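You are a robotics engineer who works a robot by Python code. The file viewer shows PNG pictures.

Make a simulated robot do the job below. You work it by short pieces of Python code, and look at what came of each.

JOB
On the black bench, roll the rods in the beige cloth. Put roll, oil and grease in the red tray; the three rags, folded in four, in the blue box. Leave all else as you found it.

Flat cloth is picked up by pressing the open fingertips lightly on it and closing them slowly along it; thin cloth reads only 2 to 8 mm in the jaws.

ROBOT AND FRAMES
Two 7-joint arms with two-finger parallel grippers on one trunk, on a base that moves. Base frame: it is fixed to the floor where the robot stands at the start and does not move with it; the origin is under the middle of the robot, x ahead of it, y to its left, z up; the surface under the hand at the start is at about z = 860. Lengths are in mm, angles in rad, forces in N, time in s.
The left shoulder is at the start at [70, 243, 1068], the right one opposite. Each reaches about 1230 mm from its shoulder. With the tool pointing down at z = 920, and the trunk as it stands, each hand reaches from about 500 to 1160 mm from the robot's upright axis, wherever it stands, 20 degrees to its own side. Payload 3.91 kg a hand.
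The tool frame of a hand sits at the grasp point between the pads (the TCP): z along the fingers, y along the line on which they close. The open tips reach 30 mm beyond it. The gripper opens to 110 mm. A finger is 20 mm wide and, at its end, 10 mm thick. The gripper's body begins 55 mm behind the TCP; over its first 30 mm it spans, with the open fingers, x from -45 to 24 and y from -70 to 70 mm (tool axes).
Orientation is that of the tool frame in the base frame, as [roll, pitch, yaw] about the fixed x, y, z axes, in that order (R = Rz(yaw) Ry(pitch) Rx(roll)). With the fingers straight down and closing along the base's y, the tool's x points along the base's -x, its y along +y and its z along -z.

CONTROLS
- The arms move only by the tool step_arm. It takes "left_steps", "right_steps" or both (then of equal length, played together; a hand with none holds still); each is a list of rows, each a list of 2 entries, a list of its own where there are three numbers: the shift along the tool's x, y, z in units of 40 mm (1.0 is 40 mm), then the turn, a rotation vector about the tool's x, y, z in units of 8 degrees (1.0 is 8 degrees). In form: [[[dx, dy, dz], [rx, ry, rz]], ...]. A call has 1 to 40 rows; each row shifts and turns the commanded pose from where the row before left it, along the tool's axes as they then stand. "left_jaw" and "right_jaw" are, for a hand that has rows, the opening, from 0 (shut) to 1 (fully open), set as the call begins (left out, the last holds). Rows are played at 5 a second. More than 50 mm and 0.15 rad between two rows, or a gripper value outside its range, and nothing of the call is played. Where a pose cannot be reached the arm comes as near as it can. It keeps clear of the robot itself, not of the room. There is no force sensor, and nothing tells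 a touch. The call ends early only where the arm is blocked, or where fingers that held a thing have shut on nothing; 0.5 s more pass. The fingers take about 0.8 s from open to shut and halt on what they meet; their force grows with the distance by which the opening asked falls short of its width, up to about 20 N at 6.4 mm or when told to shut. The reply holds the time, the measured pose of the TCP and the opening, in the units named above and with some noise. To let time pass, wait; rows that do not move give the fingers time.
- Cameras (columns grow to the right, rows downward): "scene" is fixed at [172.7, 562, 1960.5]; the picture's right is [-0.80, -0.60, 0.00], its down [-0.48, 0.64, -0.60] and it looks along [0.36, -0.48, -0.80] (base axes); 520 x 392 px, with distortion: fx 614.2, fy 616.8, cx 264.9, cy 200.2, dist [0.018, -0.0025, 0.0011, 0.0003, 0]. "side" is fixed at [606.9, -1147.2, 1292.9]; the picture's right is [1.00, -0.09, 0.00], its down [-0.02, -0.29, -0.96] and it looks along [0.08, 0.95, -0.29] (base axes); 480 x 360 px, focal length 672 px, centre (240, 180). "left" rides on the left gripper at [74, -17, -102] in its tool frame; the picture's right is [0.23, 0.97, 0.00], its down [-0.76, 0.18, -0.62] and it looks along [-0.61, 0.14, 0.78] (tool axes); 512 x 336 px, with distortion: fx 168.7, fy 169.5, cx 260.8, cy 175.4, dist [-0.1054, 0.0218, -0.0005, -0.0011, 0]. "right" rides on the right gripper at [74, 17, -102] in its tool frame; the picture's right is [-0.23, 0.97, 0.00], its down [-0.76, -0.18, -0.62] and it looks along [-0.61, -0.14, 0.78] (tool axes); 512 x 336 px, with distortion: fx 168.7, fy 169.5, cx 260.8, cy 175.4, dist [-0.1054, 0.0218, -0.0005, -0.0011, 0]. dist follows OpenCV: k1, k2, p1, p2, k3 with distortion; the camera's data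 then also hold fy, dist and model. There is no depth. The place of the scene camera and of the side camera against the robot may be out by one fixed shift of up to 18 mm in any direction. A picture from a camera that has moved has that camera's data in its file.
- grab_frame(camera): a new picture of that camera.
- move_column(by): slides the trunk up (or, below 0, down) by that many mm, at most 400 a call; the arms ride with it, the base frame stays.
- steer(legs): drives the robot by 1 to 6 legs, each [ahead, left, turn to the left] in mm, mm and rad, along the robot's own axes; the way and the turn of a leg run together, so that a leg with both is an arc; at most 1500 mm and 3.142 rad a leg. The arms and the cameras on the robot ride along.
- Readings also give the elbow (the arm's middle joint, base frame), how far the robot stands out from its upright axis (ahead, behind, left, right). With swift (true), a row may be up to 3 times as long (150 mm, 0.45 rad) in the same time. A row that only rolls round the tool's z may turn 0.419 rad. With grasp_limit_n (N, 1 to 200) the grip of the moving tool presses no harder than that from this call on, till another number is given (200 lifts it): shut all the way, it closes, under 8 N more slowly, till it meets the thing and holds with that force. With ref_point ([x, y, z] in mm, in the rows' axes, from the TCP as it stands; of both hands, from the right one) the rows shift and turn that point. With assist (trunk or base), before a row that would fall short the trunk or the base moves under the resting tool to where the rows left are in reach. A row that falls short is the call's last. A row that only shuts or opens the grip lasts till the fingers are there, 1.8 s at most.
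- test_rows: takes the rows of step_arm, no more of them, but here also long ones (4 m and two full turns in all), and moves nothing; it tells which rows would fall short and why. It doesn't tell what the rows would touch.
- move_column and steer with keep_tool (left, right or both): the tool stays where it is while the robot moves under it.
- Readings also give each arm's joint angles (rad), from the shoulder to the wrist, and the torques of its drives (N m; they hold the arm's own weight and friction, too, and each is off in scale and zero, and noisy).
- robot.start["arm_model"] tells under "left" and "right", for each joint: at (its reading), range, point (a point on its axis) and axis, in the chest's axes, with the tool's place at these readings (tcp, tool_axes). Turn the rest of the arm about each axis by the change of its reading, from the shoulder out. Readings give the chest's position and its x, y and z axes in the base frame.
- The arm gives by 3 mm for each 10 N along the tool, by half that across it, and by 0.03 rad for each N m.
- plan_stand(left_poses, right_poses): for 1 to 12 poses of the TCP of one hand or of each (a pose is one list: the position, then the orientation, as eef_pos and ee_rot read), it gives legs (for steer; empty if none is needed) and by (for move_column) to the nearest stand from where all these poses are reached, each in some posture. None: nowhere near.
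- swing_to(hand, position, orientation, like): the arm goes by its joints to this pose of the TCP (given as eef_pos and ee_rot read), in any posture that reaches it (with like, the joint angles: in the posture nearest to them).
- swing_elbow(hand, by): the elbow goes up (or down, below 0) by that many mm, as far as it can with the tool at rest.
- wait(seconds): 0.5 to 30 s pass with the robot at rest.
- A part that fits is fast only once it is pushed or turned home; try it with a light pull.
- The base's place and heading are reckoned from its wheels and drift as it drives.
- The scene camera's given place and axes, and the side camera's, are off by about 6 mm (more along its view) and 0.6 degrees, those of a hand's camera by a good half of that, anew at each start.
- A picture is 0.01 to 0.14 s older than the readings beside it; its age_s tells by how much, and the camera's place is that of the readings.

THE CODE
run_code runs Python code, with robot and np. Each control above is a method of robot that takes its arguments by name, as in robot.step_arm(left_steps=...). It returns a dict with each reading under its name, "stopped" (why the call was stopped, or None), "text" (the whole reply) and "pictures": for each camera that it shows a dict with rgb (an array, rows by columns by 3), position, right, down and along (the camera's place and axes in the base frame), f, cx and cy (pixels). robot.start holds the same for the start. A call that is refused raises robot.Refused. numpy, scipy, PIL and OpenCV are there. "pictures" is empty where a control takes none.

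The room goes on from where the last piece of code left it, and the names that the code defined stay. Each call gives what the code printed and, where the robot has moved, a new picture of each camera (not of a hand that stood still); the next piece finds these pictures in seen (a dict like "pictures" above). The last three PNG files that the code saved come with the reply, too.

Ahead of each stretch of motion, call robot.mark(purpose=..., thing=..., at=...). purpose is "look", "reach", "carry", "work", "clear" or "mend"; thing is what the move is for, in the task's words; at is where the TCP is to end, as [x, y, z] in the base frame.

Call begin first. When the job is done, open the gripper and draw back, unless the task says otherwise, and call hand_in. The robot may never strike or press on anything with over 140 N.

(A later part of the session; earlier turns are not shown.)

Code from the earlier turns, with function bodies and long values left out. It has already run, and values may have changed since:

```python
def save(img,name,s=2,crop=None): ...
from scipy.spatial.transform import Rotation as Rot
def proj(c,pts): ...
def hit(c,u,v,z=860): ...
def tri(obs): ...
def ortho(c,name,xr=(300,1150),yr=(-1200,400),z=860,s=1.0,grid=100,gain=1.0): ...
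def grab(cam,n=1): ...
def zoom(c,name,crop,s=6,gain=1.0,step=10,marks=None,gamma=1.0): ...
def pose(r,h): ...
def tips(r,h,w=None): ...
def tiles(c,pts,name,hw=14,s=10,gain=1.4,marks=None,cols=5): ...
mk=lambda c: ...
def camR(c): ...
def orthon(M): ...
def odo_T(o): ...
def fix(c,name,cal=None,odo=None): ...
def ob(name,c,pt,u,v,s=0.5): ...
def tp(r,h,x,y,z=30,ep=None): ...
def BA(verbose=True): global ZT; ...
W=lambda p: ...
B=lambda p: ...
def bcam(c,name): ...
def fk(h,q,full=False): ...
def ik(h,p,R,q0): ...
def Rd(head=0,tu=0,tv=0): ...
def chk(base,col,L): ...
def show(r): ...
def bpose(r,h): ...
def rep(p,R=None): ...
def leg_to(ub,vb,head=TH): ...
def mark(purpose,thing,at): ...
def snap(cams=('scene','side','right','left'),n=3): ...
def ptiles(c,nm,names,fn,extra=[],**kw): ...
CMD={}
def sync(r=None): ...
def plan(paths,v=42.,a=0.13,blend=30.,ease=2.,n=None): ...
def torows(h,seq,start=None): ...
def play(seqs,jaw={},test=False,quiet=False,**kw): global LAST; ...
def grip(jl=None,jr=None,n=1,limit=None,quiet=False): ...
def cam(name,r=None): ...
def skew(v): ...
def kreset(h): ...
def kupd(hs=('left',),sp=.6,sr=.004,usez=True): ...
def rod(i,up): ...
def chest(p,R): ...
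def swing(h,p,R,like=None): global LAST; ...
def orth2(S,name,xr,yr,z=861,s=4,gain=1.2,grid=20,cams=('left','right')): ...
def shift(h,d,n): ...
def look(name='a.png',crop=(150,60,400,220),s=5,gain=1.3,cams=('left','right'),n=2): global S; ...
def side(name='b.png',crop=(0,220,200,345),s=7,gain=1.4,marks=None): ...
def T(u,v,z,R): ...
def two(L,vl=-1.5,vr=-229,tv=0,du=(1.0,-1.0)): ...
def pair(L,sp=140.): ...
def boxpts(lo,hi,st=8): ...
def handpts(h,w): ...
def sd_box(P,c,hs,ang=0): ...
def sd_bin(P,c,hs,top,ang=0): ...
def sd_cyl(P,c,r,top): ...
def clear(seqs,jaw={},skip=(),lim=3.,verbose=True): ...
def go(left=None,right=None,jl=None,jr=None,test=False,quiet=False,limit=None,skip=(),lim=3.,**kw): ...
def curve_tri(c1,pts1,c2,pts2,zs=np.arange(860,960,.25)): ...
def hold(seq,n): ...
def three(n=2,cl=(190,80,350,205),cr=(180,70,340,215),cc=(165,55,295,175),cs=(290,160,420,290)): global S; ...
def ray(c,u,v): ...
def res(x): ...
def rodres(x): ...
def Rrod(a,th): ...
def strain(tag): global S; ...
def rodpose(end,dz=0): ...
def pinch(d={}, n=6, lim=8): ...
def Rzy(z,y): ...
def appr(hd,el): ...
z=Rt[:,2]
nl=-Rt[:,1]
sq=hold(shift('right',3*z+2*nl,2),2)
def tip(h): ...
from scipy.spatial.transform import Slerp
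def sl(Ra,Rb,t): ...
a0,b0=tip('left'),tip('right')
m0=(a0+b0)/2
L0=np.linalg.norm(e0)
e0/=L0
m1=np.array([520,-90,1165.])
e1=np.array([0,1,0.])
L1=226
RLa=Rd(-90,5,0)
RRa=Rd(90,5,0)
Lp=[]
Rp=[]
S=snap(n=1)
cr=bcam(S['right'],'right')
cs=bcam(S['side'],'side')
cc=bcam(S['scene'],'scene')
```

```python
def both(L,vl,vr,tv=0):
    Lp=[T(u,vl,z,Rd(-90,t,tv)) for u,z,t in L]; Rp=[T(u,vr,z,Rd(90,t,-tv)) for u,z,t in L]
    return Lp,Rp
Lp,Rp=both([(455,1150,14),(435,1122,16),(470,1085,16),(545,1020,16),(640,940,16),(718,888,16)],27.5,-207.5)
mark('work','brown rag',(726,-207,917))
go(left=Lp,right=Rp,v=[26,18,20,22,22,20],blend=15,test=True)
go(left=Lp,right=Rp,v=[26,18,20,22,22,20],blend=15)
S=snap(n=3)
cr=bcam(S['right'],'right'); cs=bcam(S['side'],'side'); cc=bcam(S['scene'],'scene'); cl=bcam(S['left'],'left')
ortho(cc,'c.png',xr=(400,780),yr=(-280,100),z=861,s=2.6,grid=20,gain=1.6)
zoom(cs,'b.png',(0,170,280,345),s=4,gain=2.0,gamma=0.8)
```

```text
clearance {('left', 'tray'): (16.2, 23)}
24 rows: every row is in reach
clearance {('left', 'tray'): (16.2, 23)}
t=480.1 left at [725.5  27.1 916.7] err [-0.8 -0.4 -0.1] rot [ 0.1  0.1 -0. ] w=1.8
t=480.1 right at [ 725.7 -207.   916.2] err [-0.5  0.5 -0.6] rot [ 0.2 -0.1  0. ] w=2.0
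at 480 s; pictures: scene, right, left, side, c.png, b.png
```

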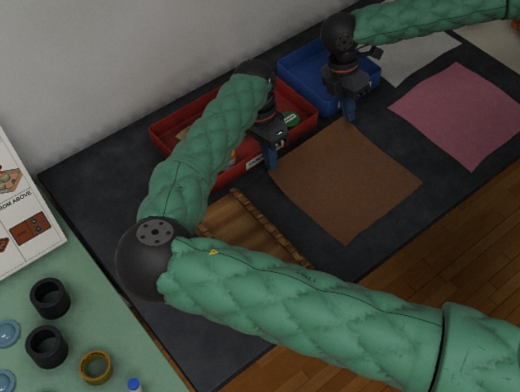

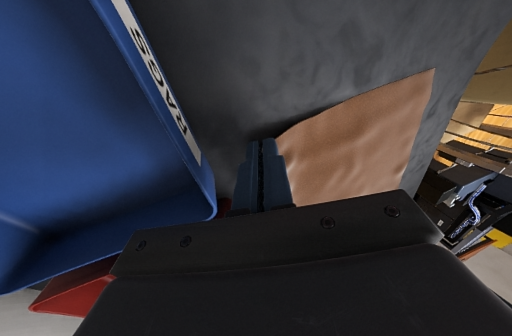

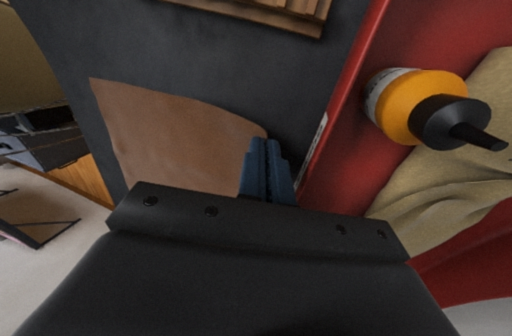

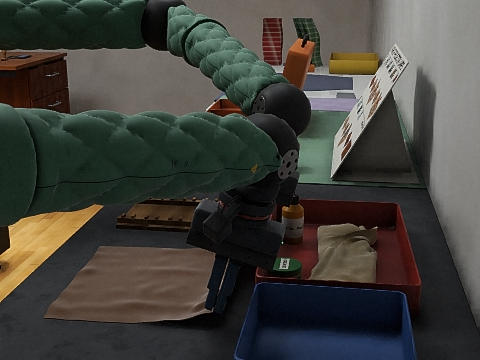

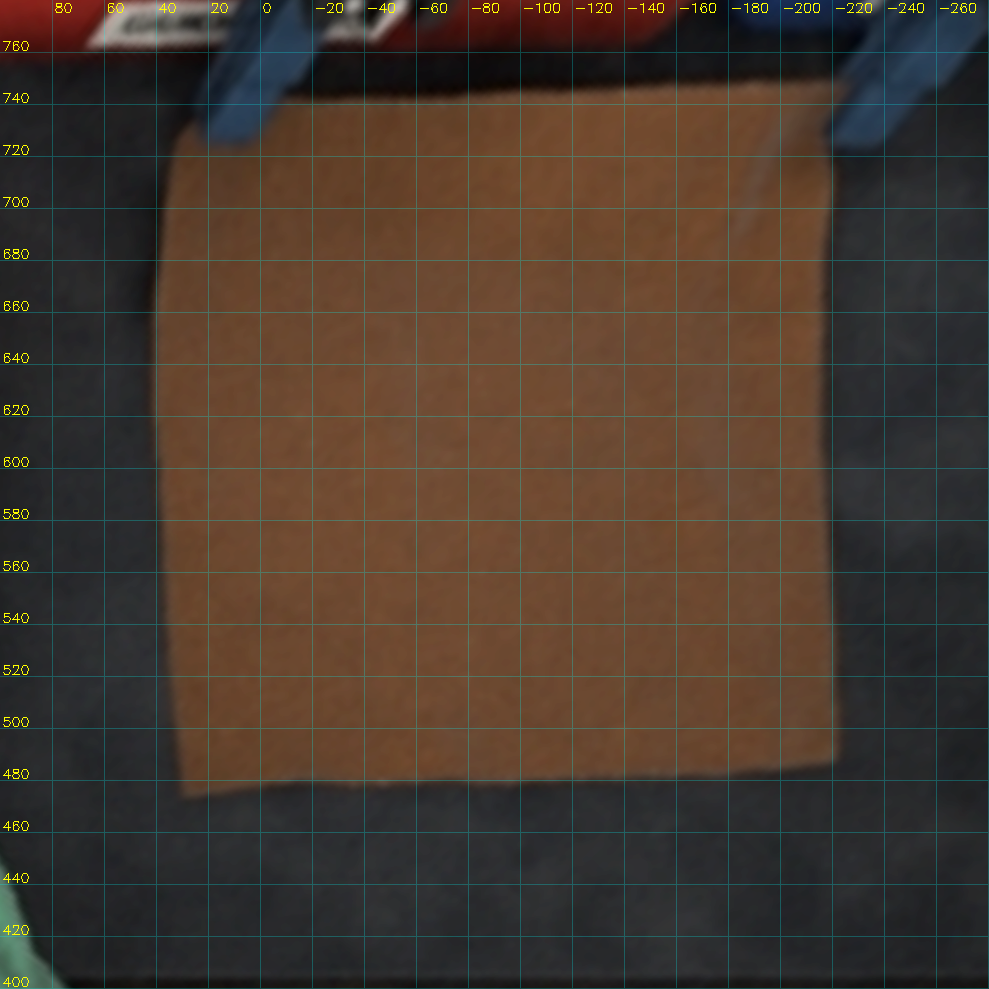

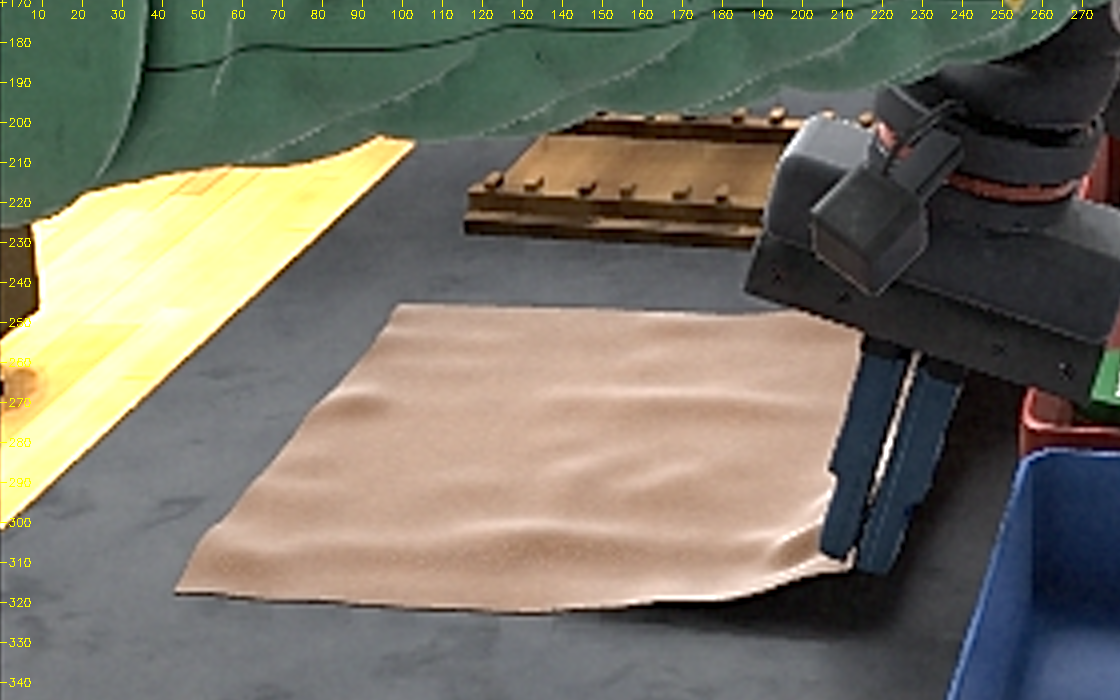

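```python
def foldpath(a,b,peak,tilts,fr=(0.12,0.36,0.64,0.86,1.0),hz=(0.62,1.0,0.9,0.42,0.0)):
    a=np.array(a,float);b=np.array(b,float);out=[]
    for f,h_ in zip(fr,hz):
        p=a+(b-a)*f; p[2]=b[2]+(peak-b[2])*h_; out.append(p)
    return out
tl=(8,-3,-16,-27,-32)
Lp=[T(*p,Rd(-90,t,0)) for p,t in zip(foldpath(tip('left'),(481,26,870),950,tl),tl)]
Rp=[T(*p,Rd(90,t,0)) for p,t in zip(foldpath(tip('right'),(499,-210,870),950,tl),tl)]
mark('work','brown rag',(484,-210,895))
go(left=Lp,right=Rp,v=[20,22,22,18,12],blend=20,test=True)
go(left=Lp,right=Rp,v=[20,22,22,18,12],blend=20)
S=snap(n=3)
cr=bcam(S['right'],'right'); cs=bcam(S['side'],'side'); cc=bcam(S['scene'],'scene'); cl=bcam(S['left'],'left')
ortho(cc,'c.png',xr=(400,700),yr=(-280,100),z=862,s=2.8,grid=20,gain=1.6)
zoom(cs,'b.png',(0,200,200,345),s=5,gain=2.0,gamma=0.8)
look('a.png',(190,90,400,210),s=5,gain=1.8)
```

```text
clearance {('left', 'tray'): (18.3, 0)}
19 rows: every row is in reach
clearance {('left', 'tray'): (18.3, 0)}
t=484.8 left at [464.2  25.5 896. ] err [-0.9 -0.5  0.6] rot [0.2 0.4 0.1] w=1.8
t=484.8 right at [ 482.5 -208.8  895.4] err [-0.6  1.2 -0. ] rot [ 0.1  0.2 -0.1] w=2.0
at 485 s; pictures: scene, right, left, side, c.png, b.png, a.png
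```

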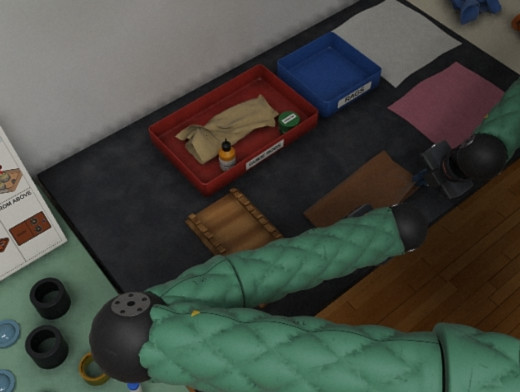

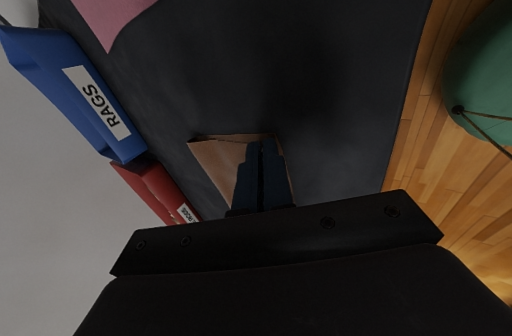

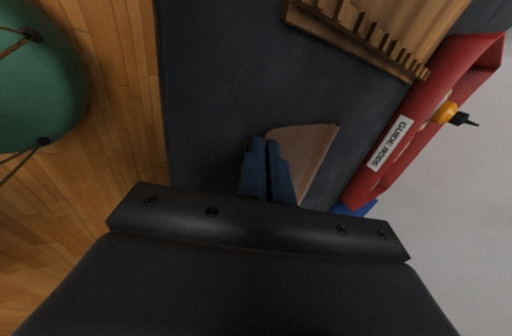

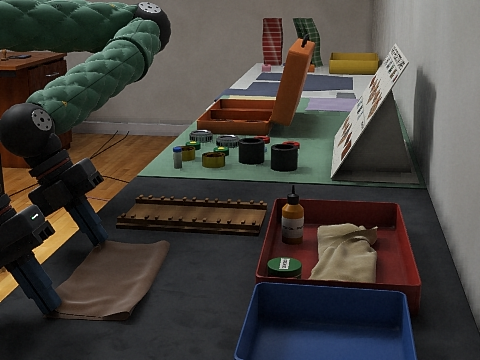

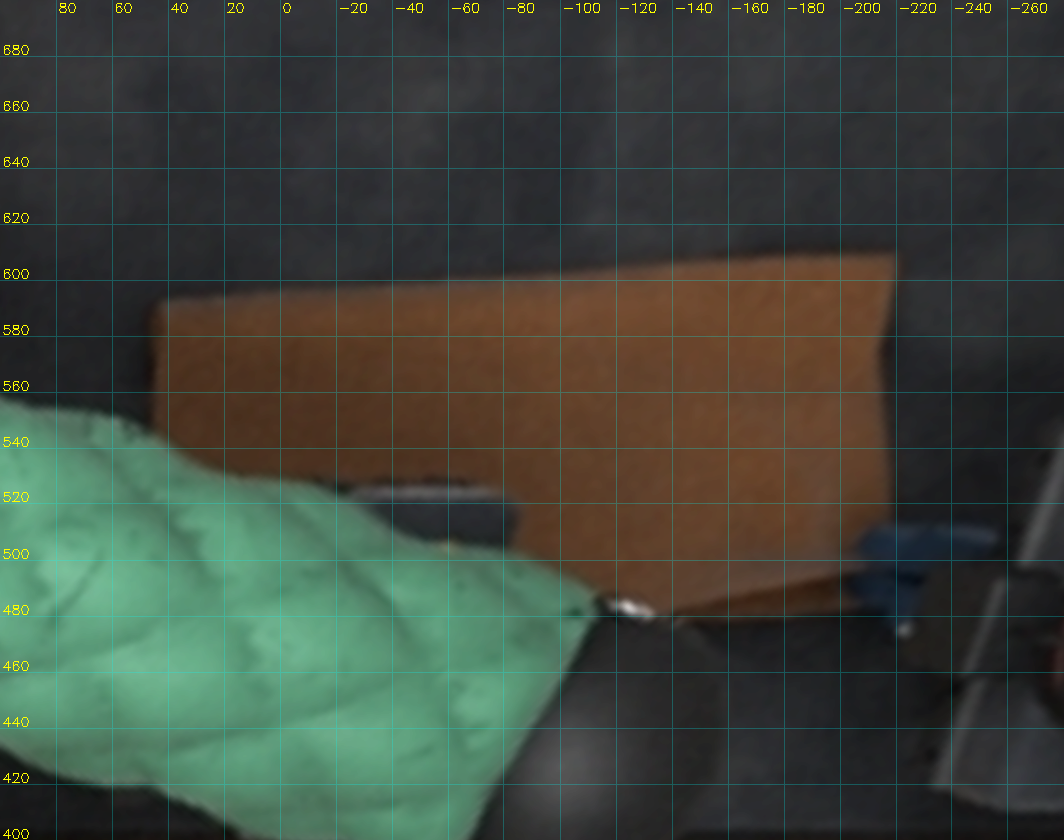

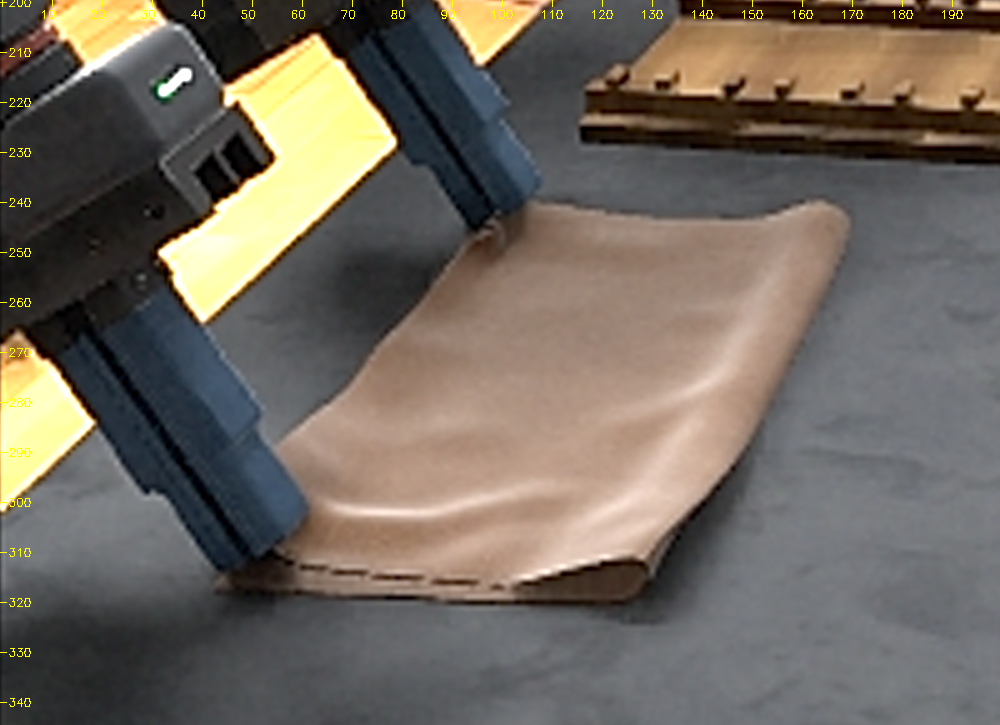

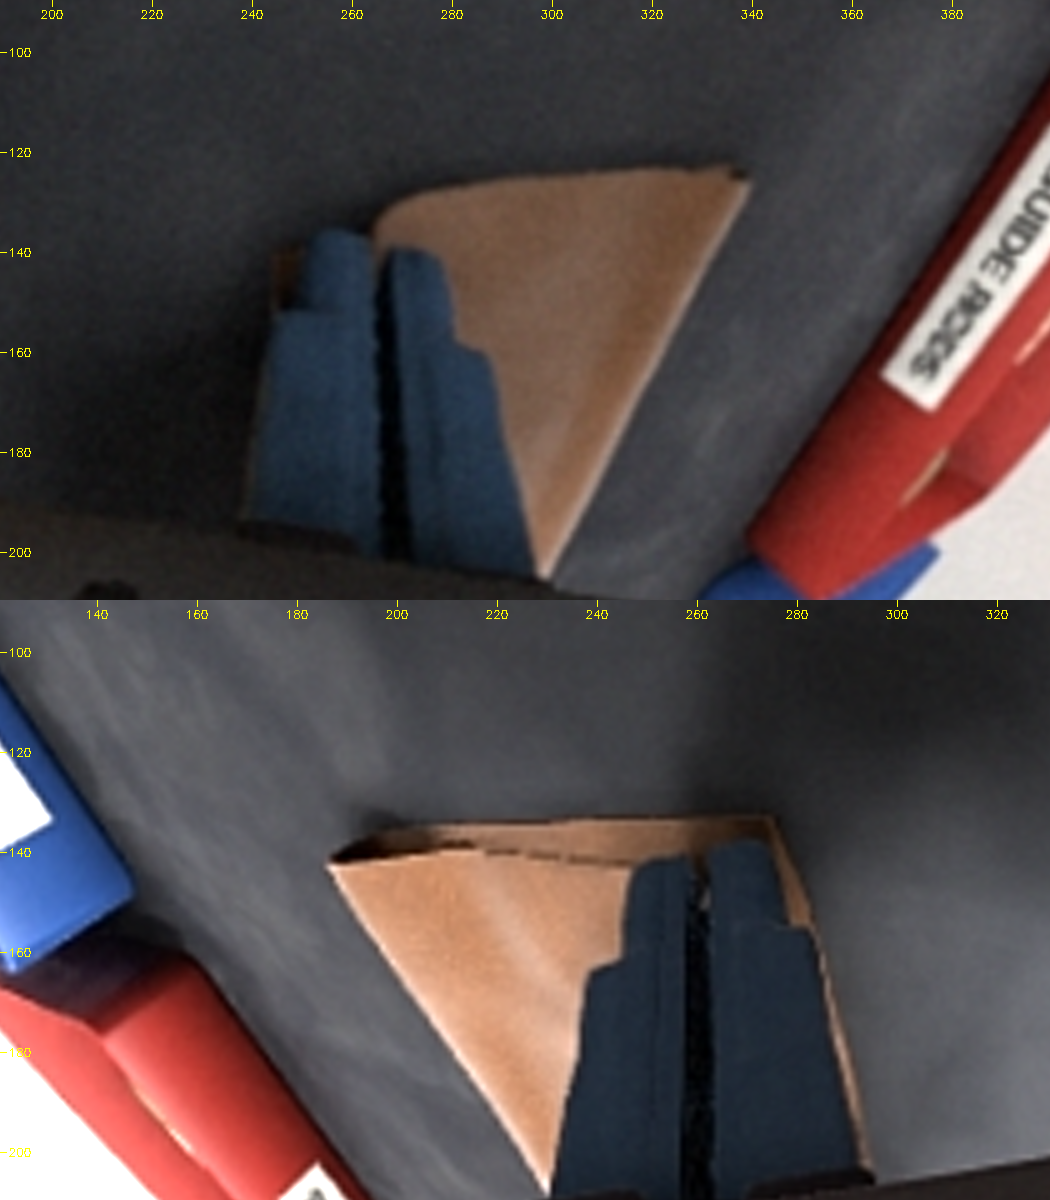

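```python
go(left=[T(476,17,870,Rd(-90,-32,0))],right=[T(496,-219,870,Rd(90,-32,0))],v=5)
mark('clear','brown rag',(470,17,915))
go(left=[T(473,17,875,Rd(-90,-32,0))],right=[T(493,-219,875,Rd(90,-32,0))],jl=16,jr=16,n=3)
mark('reach','brown rag',(532,36,940))
Lp=[T(460,19,895,Rd(-88,-30,0)),T(485,35,925,Rd(-50,-15,1)),T(530,38,912,Rd(0,0,2.5))]
Rp=[T(480,-223,895,Rd(90,-30,0)),T(560,-360,945,Rd(90,-12,0)),T(695,-565,935,Rd(90,2.5,0))]
go(left=Lp,right=Rp,jl=26,jr=24,v=[16,40,40],a=0.14,blend=15,test=True)
go(left=Lp,right=Rp,jl=26,jr=24,v=[16,40,40],a=0.14,blend=15)
S=snap(n=3)
cr=bcam(S['right'],'right'); cs=bcam(S['side'],'side'); cc=bcam(S['scene'],'scene'); cl=bcam(S['left'],'left')
ortho(cl,'a.png',xr=(430,650),yr=(-260,100),z=862,s=3.2,grid=20,gain=1.8)
ortho(cc,'c.png',xr=(400,700),yr=(-280,100),z=862,s=2.8,grid=20,gain=1.6)
zoom(cs,'b.png',(0,200,200,345),s=5,gain=2.0,gamma=0.8)
```

```text
clearance {}
t=486.3 left at [459.   17.6 896. ] err [-1.1  0.6  0.6] rot [0.2 0.4 0.1] w=1.8
t=486.3 right at [ 479.4 -218.3  895.5] err [-0.7  0.7  0.1] rot [0.2 0.2 0. ] w=2.0
clearance {}
t=487.3 left at [456.1  16.6 900.6] err [-1.  -0.4  0.2] rot [0.2 0.4 0.1] w=15.8
t=487.3 right at [ 476.2 -218.3  900. ] err [-0.9  0.7 -0.4] rot [-0.2 -0.1 -0.1] w=16.0
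clearance {}
15 rows: left hand would fall short: row 1, 2 (row 1: joint 4 at its end (1 is at the shoulder); short by 4.0 mm and 0.0 rad; another posture of the arm reaches the last pose; with assist the robot looks for a place from which the rows are in reach)
clearance {}
t=488.1 left at [455.9  16.6 901.4] err [-74.1 -22.7 -40.6] rot [ 26.8 -26.5 -87.1] w=25.8
t=488.1 right at [ 474.3 -219.   903.9] err [-222.   346.   -61.1] rot [  0.1 -34.2  -0.2] w=24.0
at 488 s; pictures: scene, right, left, side, a.png, c.png, b.png
```

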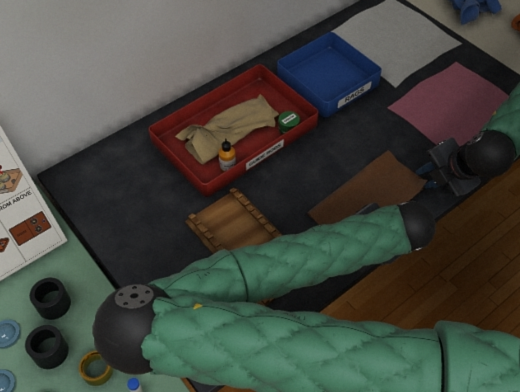

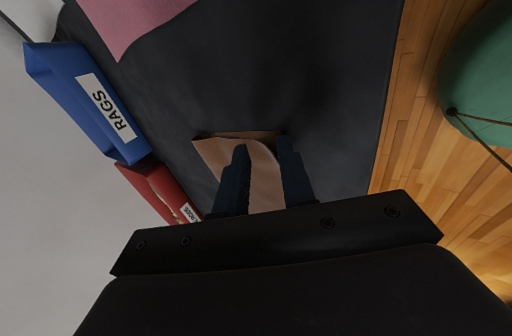

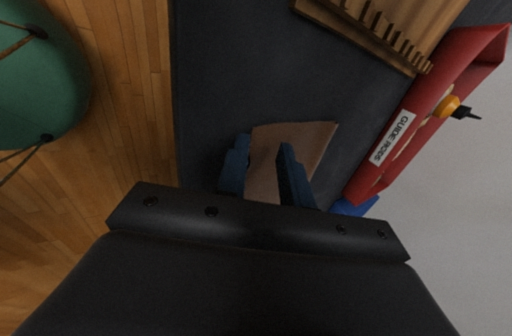

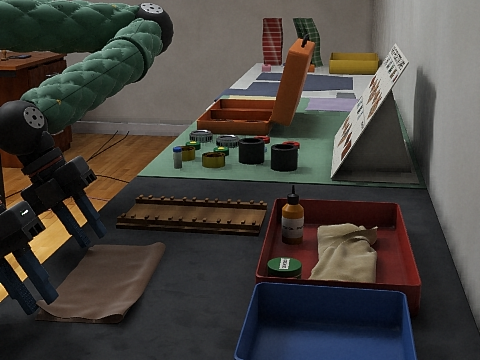

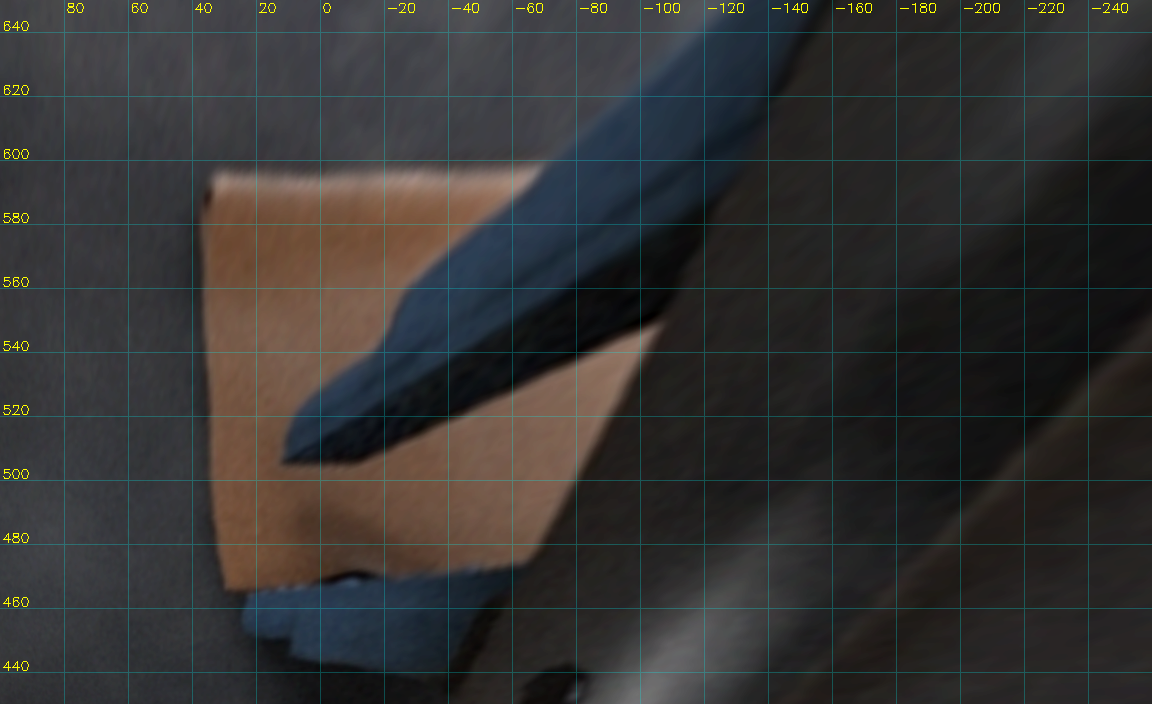

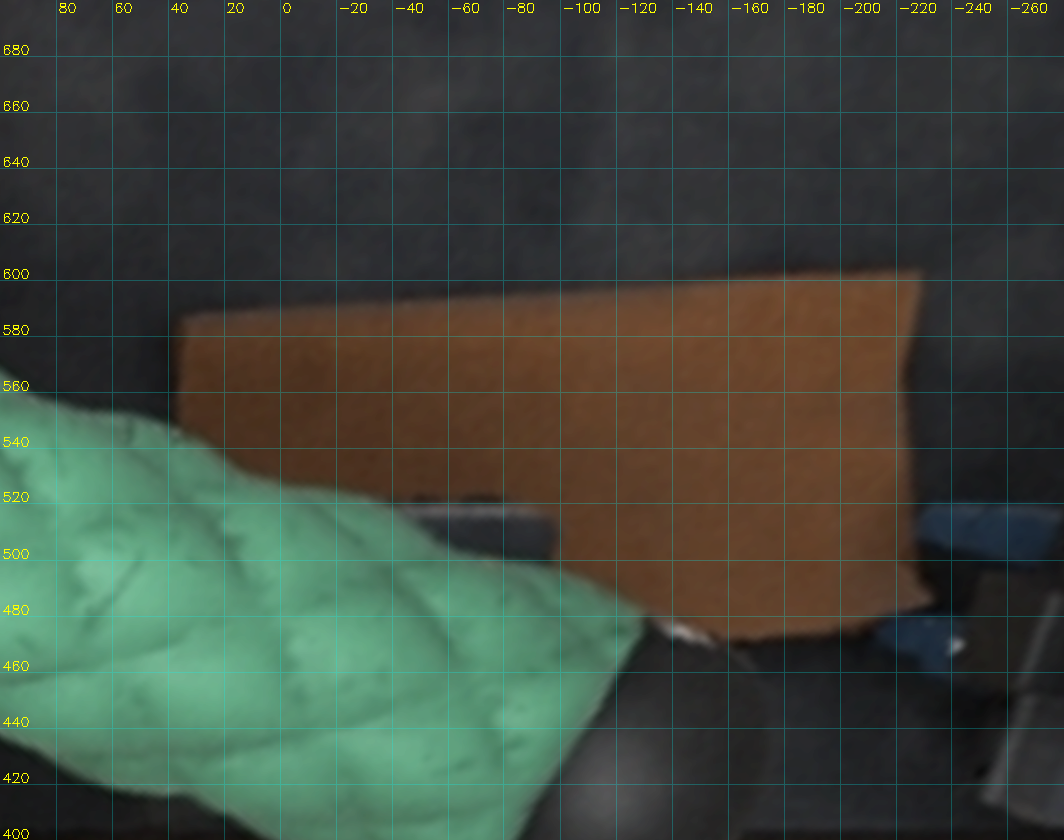

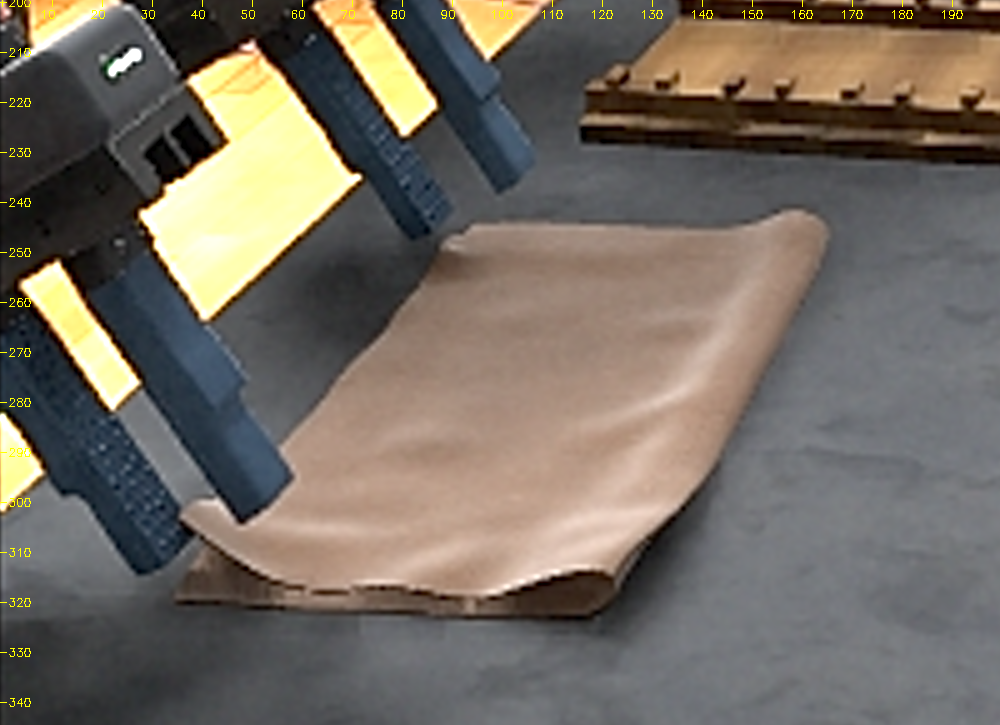

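```python
sync()
import io,contextlib
def run(**kw):
    b=io.StringIO()
    with contextlib.redirect_stdout(b): go(test=True,**kw)
    t=b.getvalue()
    if 'every row is in reach' not in t: print(t); raise RuntimeError('not in reach, not moved')
    return go(**kw)
print(tip('left'),tip('right'))
Lp=[T(482,20,898,Rd(-85,-22,0)),T(505,34,922,Rd(-45,-8,1)),T(528,36,912,Rd(0,0,2.5))]
Rp=[T(482,-240,882,Rd(90,-30,0)),T(560,-370,945,Rd(90,-12,0)),T(695,-565,935,Rd(90,2.5,0))]
run(left=Lp,right=Rp,jl=26,jr=24,v=[16,40,40],a=0.14,blend=15)
S=snap(n=3)
cr=bcam(S['right'],'right'); cs=bcam(S['side'],'side'); cc=bcam(S['scene'],'scene'); cl=bcam(S['left'],'left')
ortho(cl,'a.png',xr=(430,650),yr=(-260,100),z=862,s=3.2,grid=20,gain=1.8)
ortho(cc,'c.png',xr=(400,700),yr=(-280,100),z=862,s=2.8,grid=20,gain=1.6)
zoom(cs,'b.png',(0,200,200,345),s=5,gain=2.0,gamma=0.8)
```

```text
[471.6  16.7 875.8] [ 490.  -218.9  878.4]
clearance {}
t=492.4 left at [528.5  37.5 941.8] err [ 0.5  0.2 -0.2] rot [-0.2 -0.1 -0. ] w=25.8
t=492.4 right at [ 696.9 -564.   963.8] err [ 0.5  1.  -1.2] rot [ 0.1 -0.   0. ] w=24.0
at 492 s; pictures: scene, right, left, side, a.png, c.png, b.png
```

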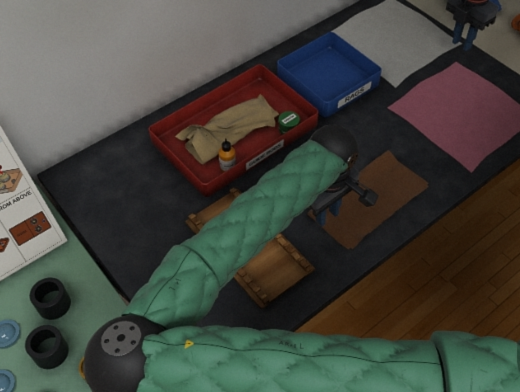

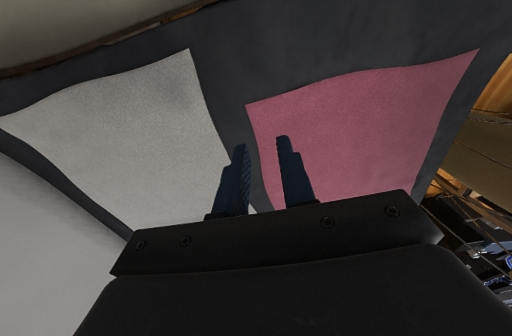

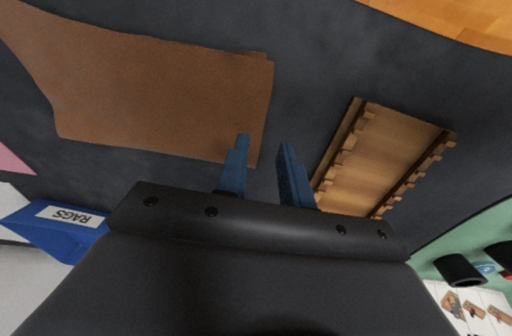

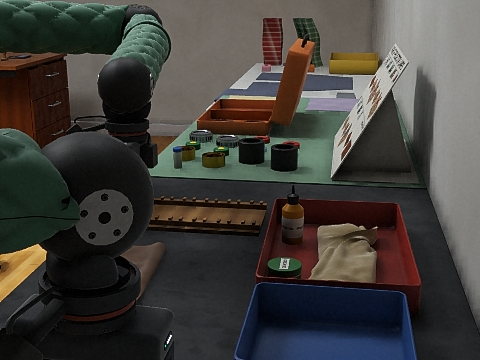

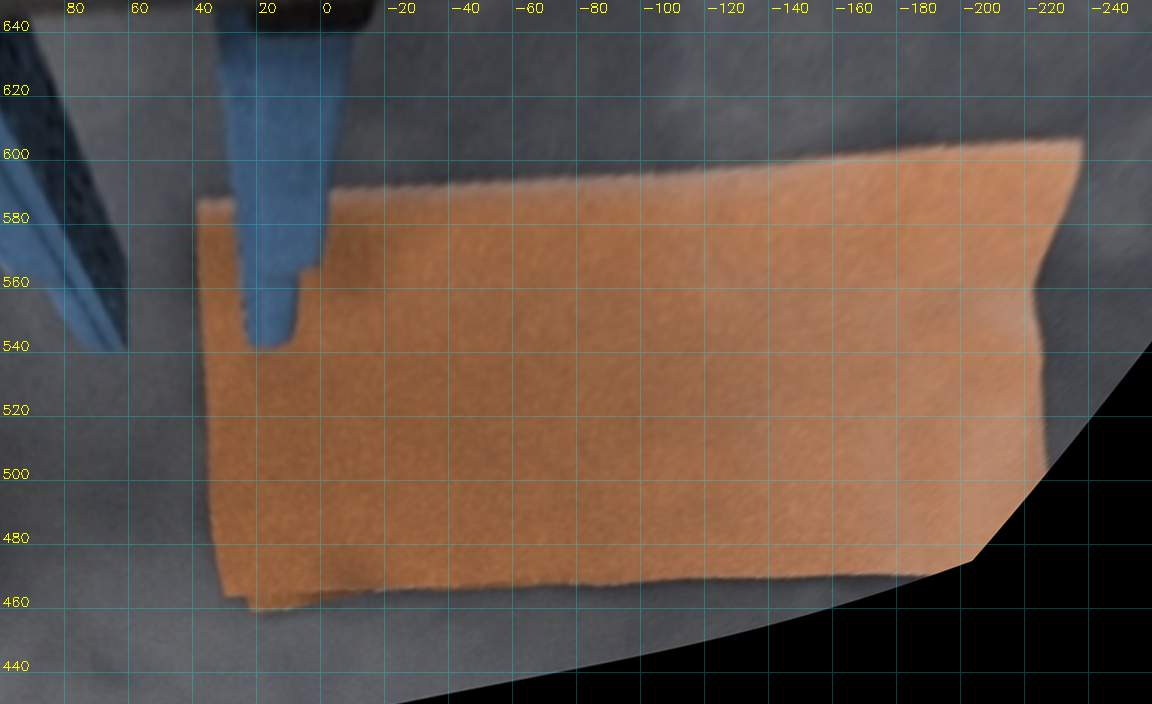

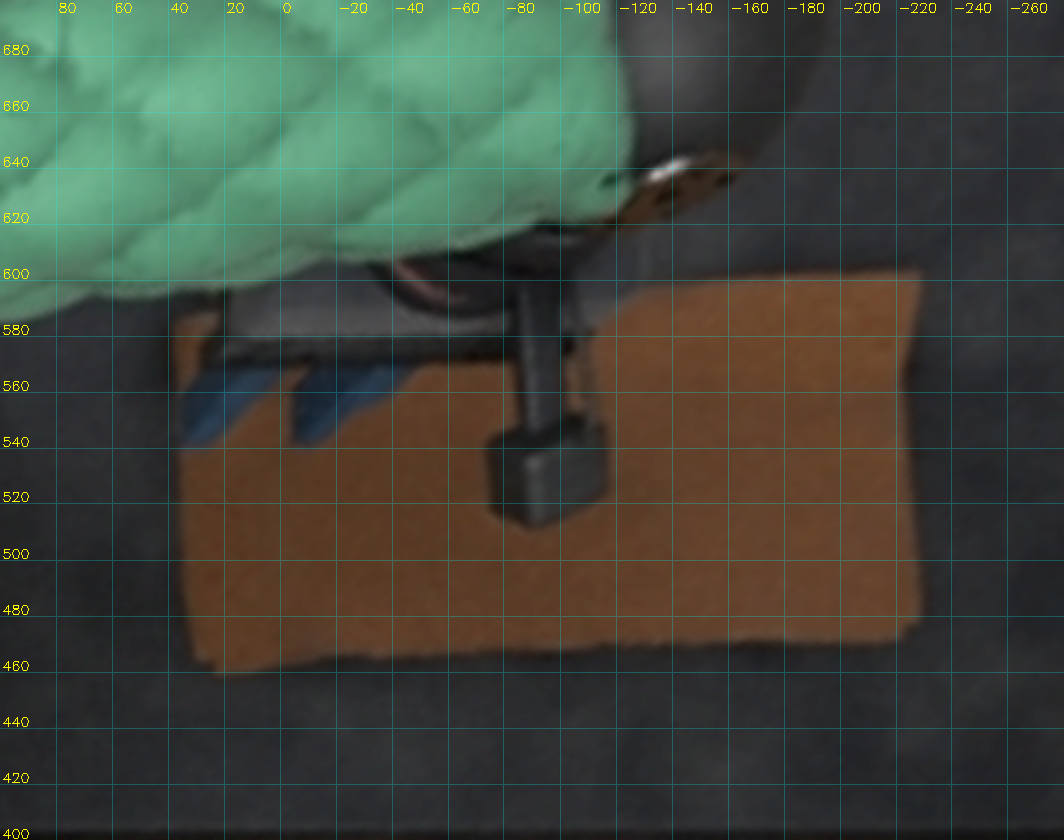

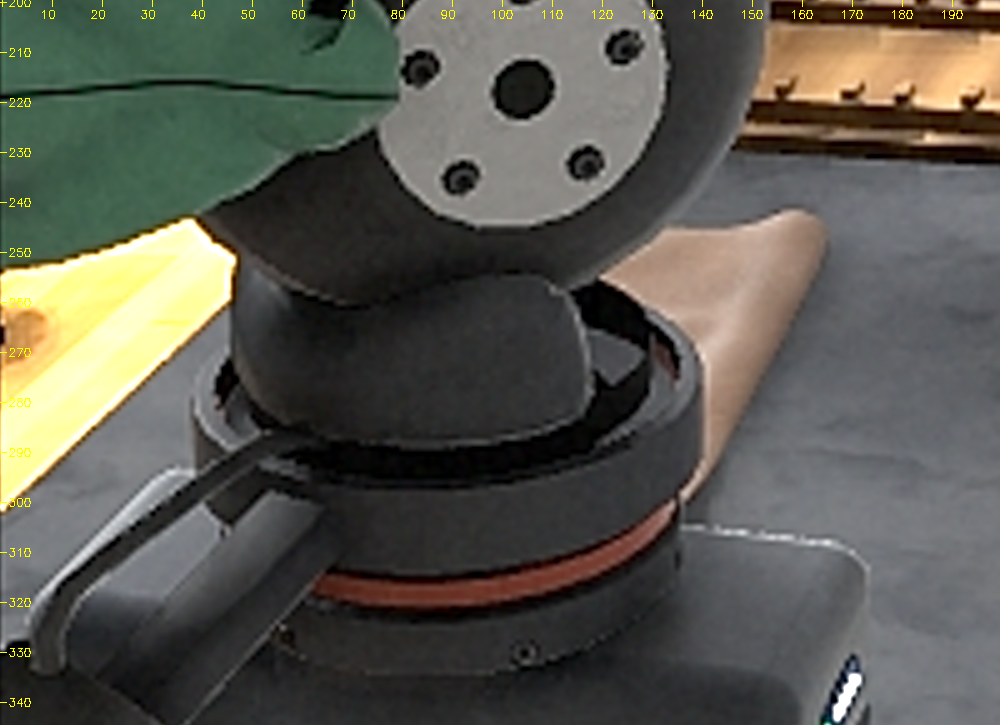

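```python
kupd(['left','right'])
Rq=Rd(0,0,3.5)
mark('reach','brown rag',(526,25,890))
run(left=[T(526,25,880,Rq),T(526,25,859.8,Rq)],jl=26,v=[18,9],blend=8)
pinch({'left':(0,-5,0)},lim=10)
look('a.png',(190,80,350,200),s=7,gain=2.0,cams=('left',))
```

```text
clearance {}
t=494.1 left at [526.4  26.4 891.3] err [ 0.4 -0.4  1.6] rot [ 0.1 -0.1 -0. ] w=25.8
t=496.9 left at [527.1  22.2 893.2] err [1.1 0.3 3.5] rot [ 0.2 -0.1 -0.1] w=6.0
at 497 s; pictures: scene, left, side, a.png
```

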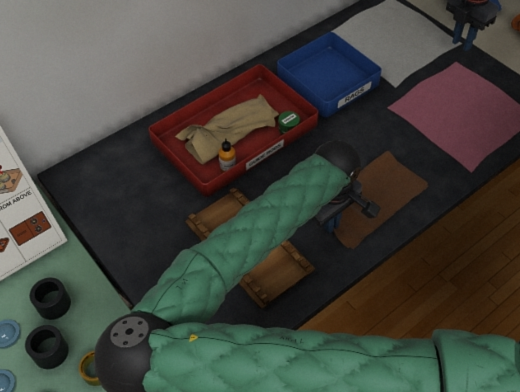

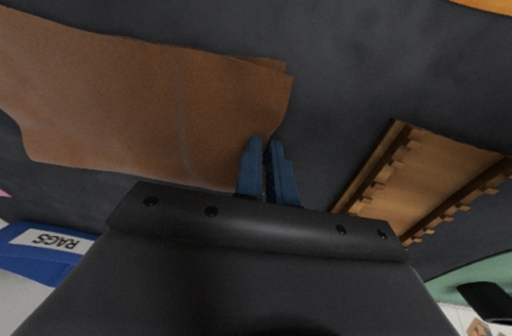

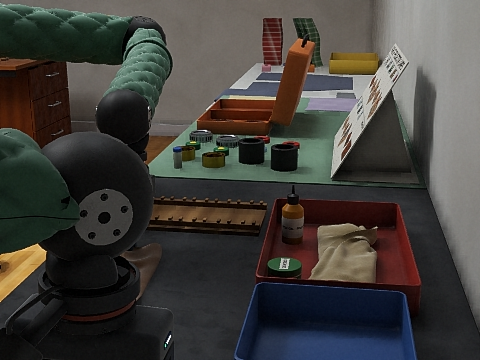

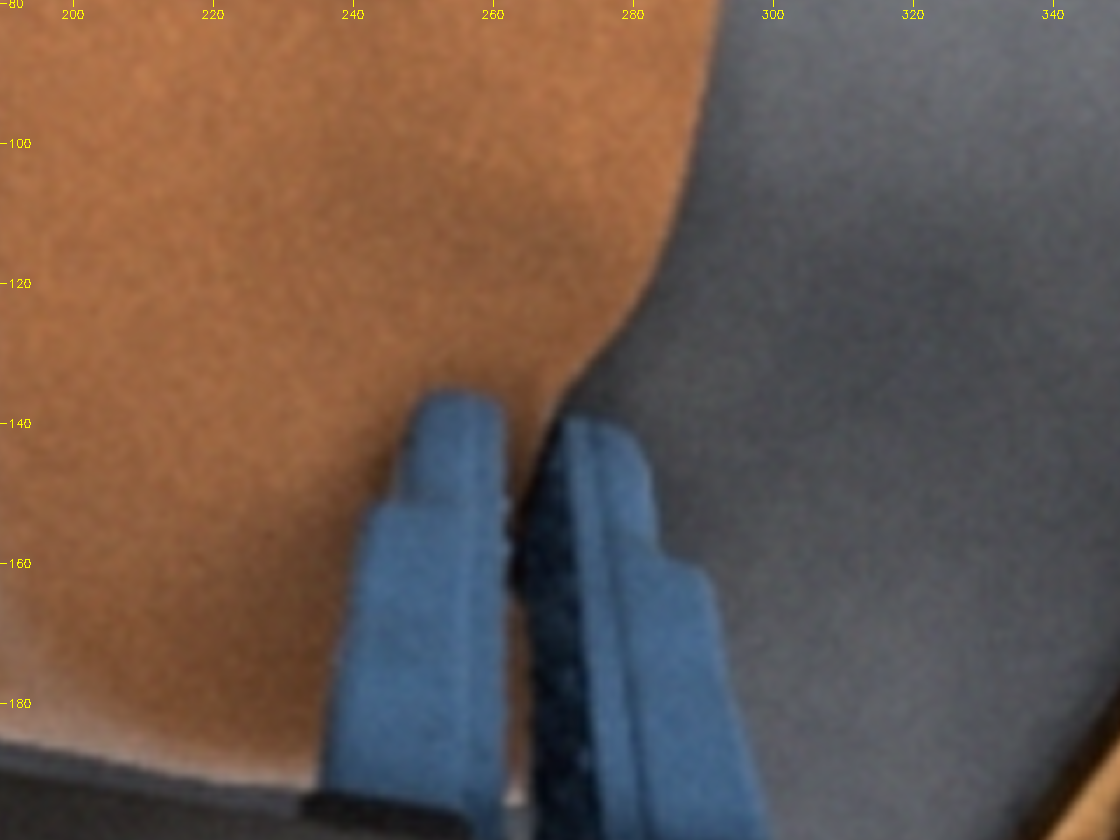

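```python
mark('work','brown rag',(533,-225,895))
run(left=[T(526,19,878,Rq),T(527,0,922,Rd(0,0,-3))],jl=0,limit=200,v=[8,16])
S=snap(n=2)
cr=bcam(S['right'],'right'); cs=bcam(S['side'],'side'); cc=bcam(S['scene'],'scene'); cl=bcam(S['left'],'left')
zoom(cl,'a.png',(100,20,360,210),s=4.5,gain=2.0,gamma=0.85)
zoom(cc,'c.png',(300,140,440,260),s=7,gain=2.0,gamma=0.85)
```

```text
clearance {}
t=498.9 left at [527.3  -1.3 952. ] err [0.3 0.3 0. ] rot [ 0.1 -0.  -0.1] w=2.0
at 499 s; pictures: scene, left, side, a.png, c.png
```

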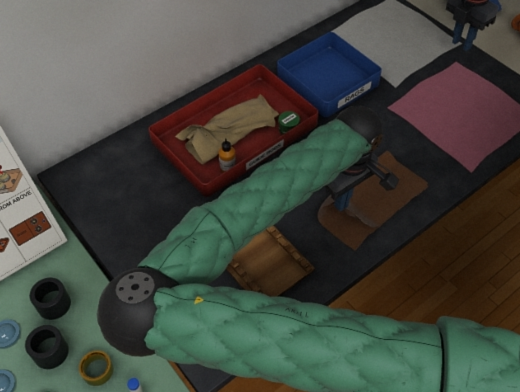

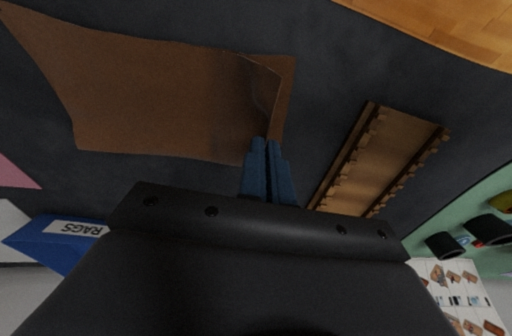

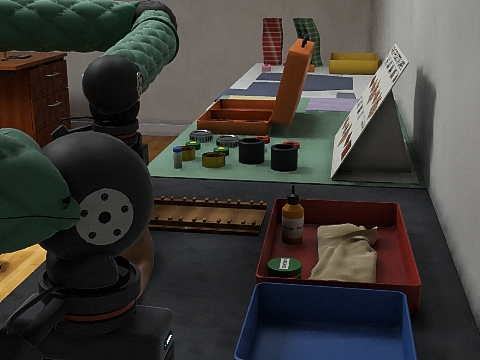

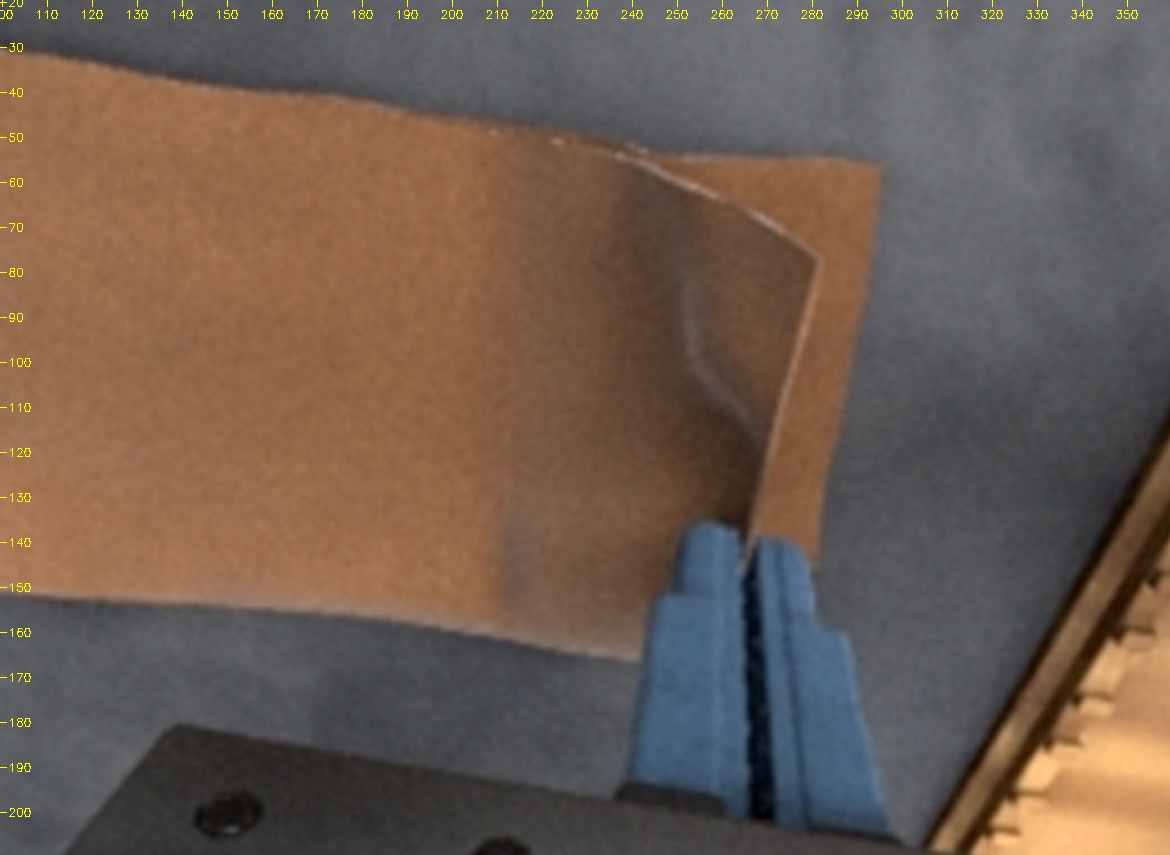

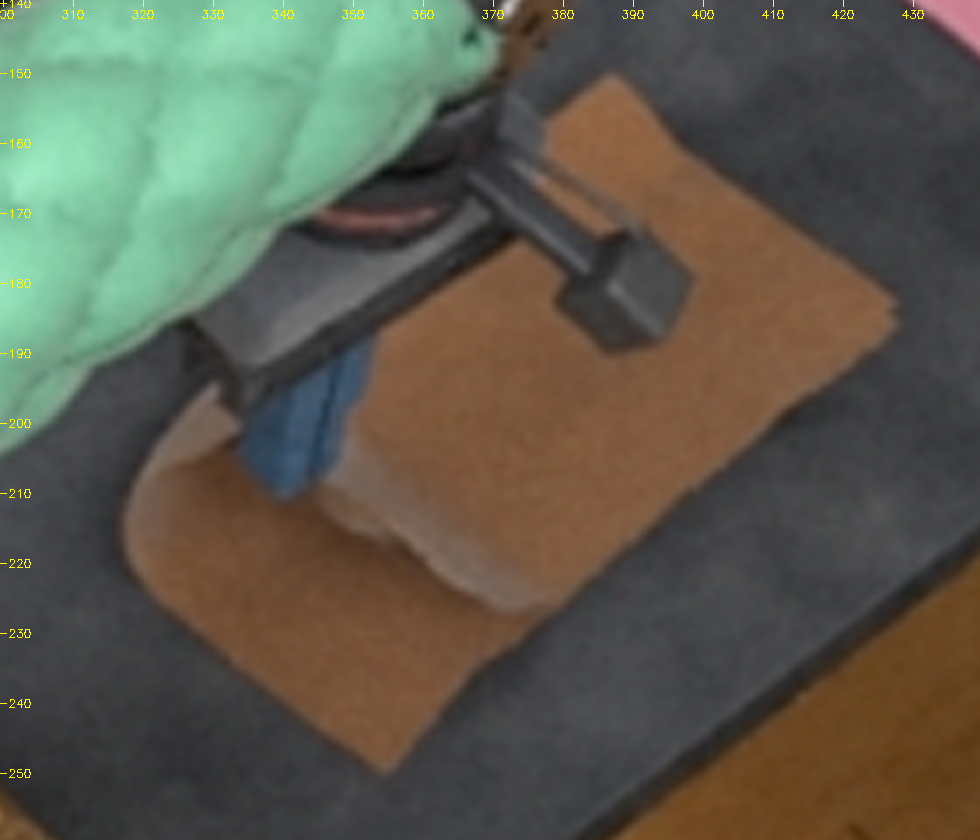

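```python
mark('mend','brown rag',(526,15,890))
Rq=Rd(0,0,2.5)
run(left=[T(526.5,14,888,Rd(0,0,0)),T(526,20,869,Rq)],v=[18,10],blend=8)
run(left=[T(526,14,869,Rq)],jl=48,n=2)
S=snap(n=2); cl=bcam(S['left'],'left')
ortho(cl,'a.png',xr=(440,620),yr=(-80,80),z=862,s=6,grid=10,gain=1.8)
```

```text
clearance {}
t=500.8 left at [526.3  21.2 899.1] err [ 0.3 -0.1  0.1] rot [ 0.1 -0.3 -0.2] w=2.0
clearance {}
t=501.7 left at [526.6  15.8 898.7] err [ 0.6  0.5 -0.3] rot [-0.1  0.1 -0.2] w=47.8
at 502 s; pictures: scene, left, side, a.png
```

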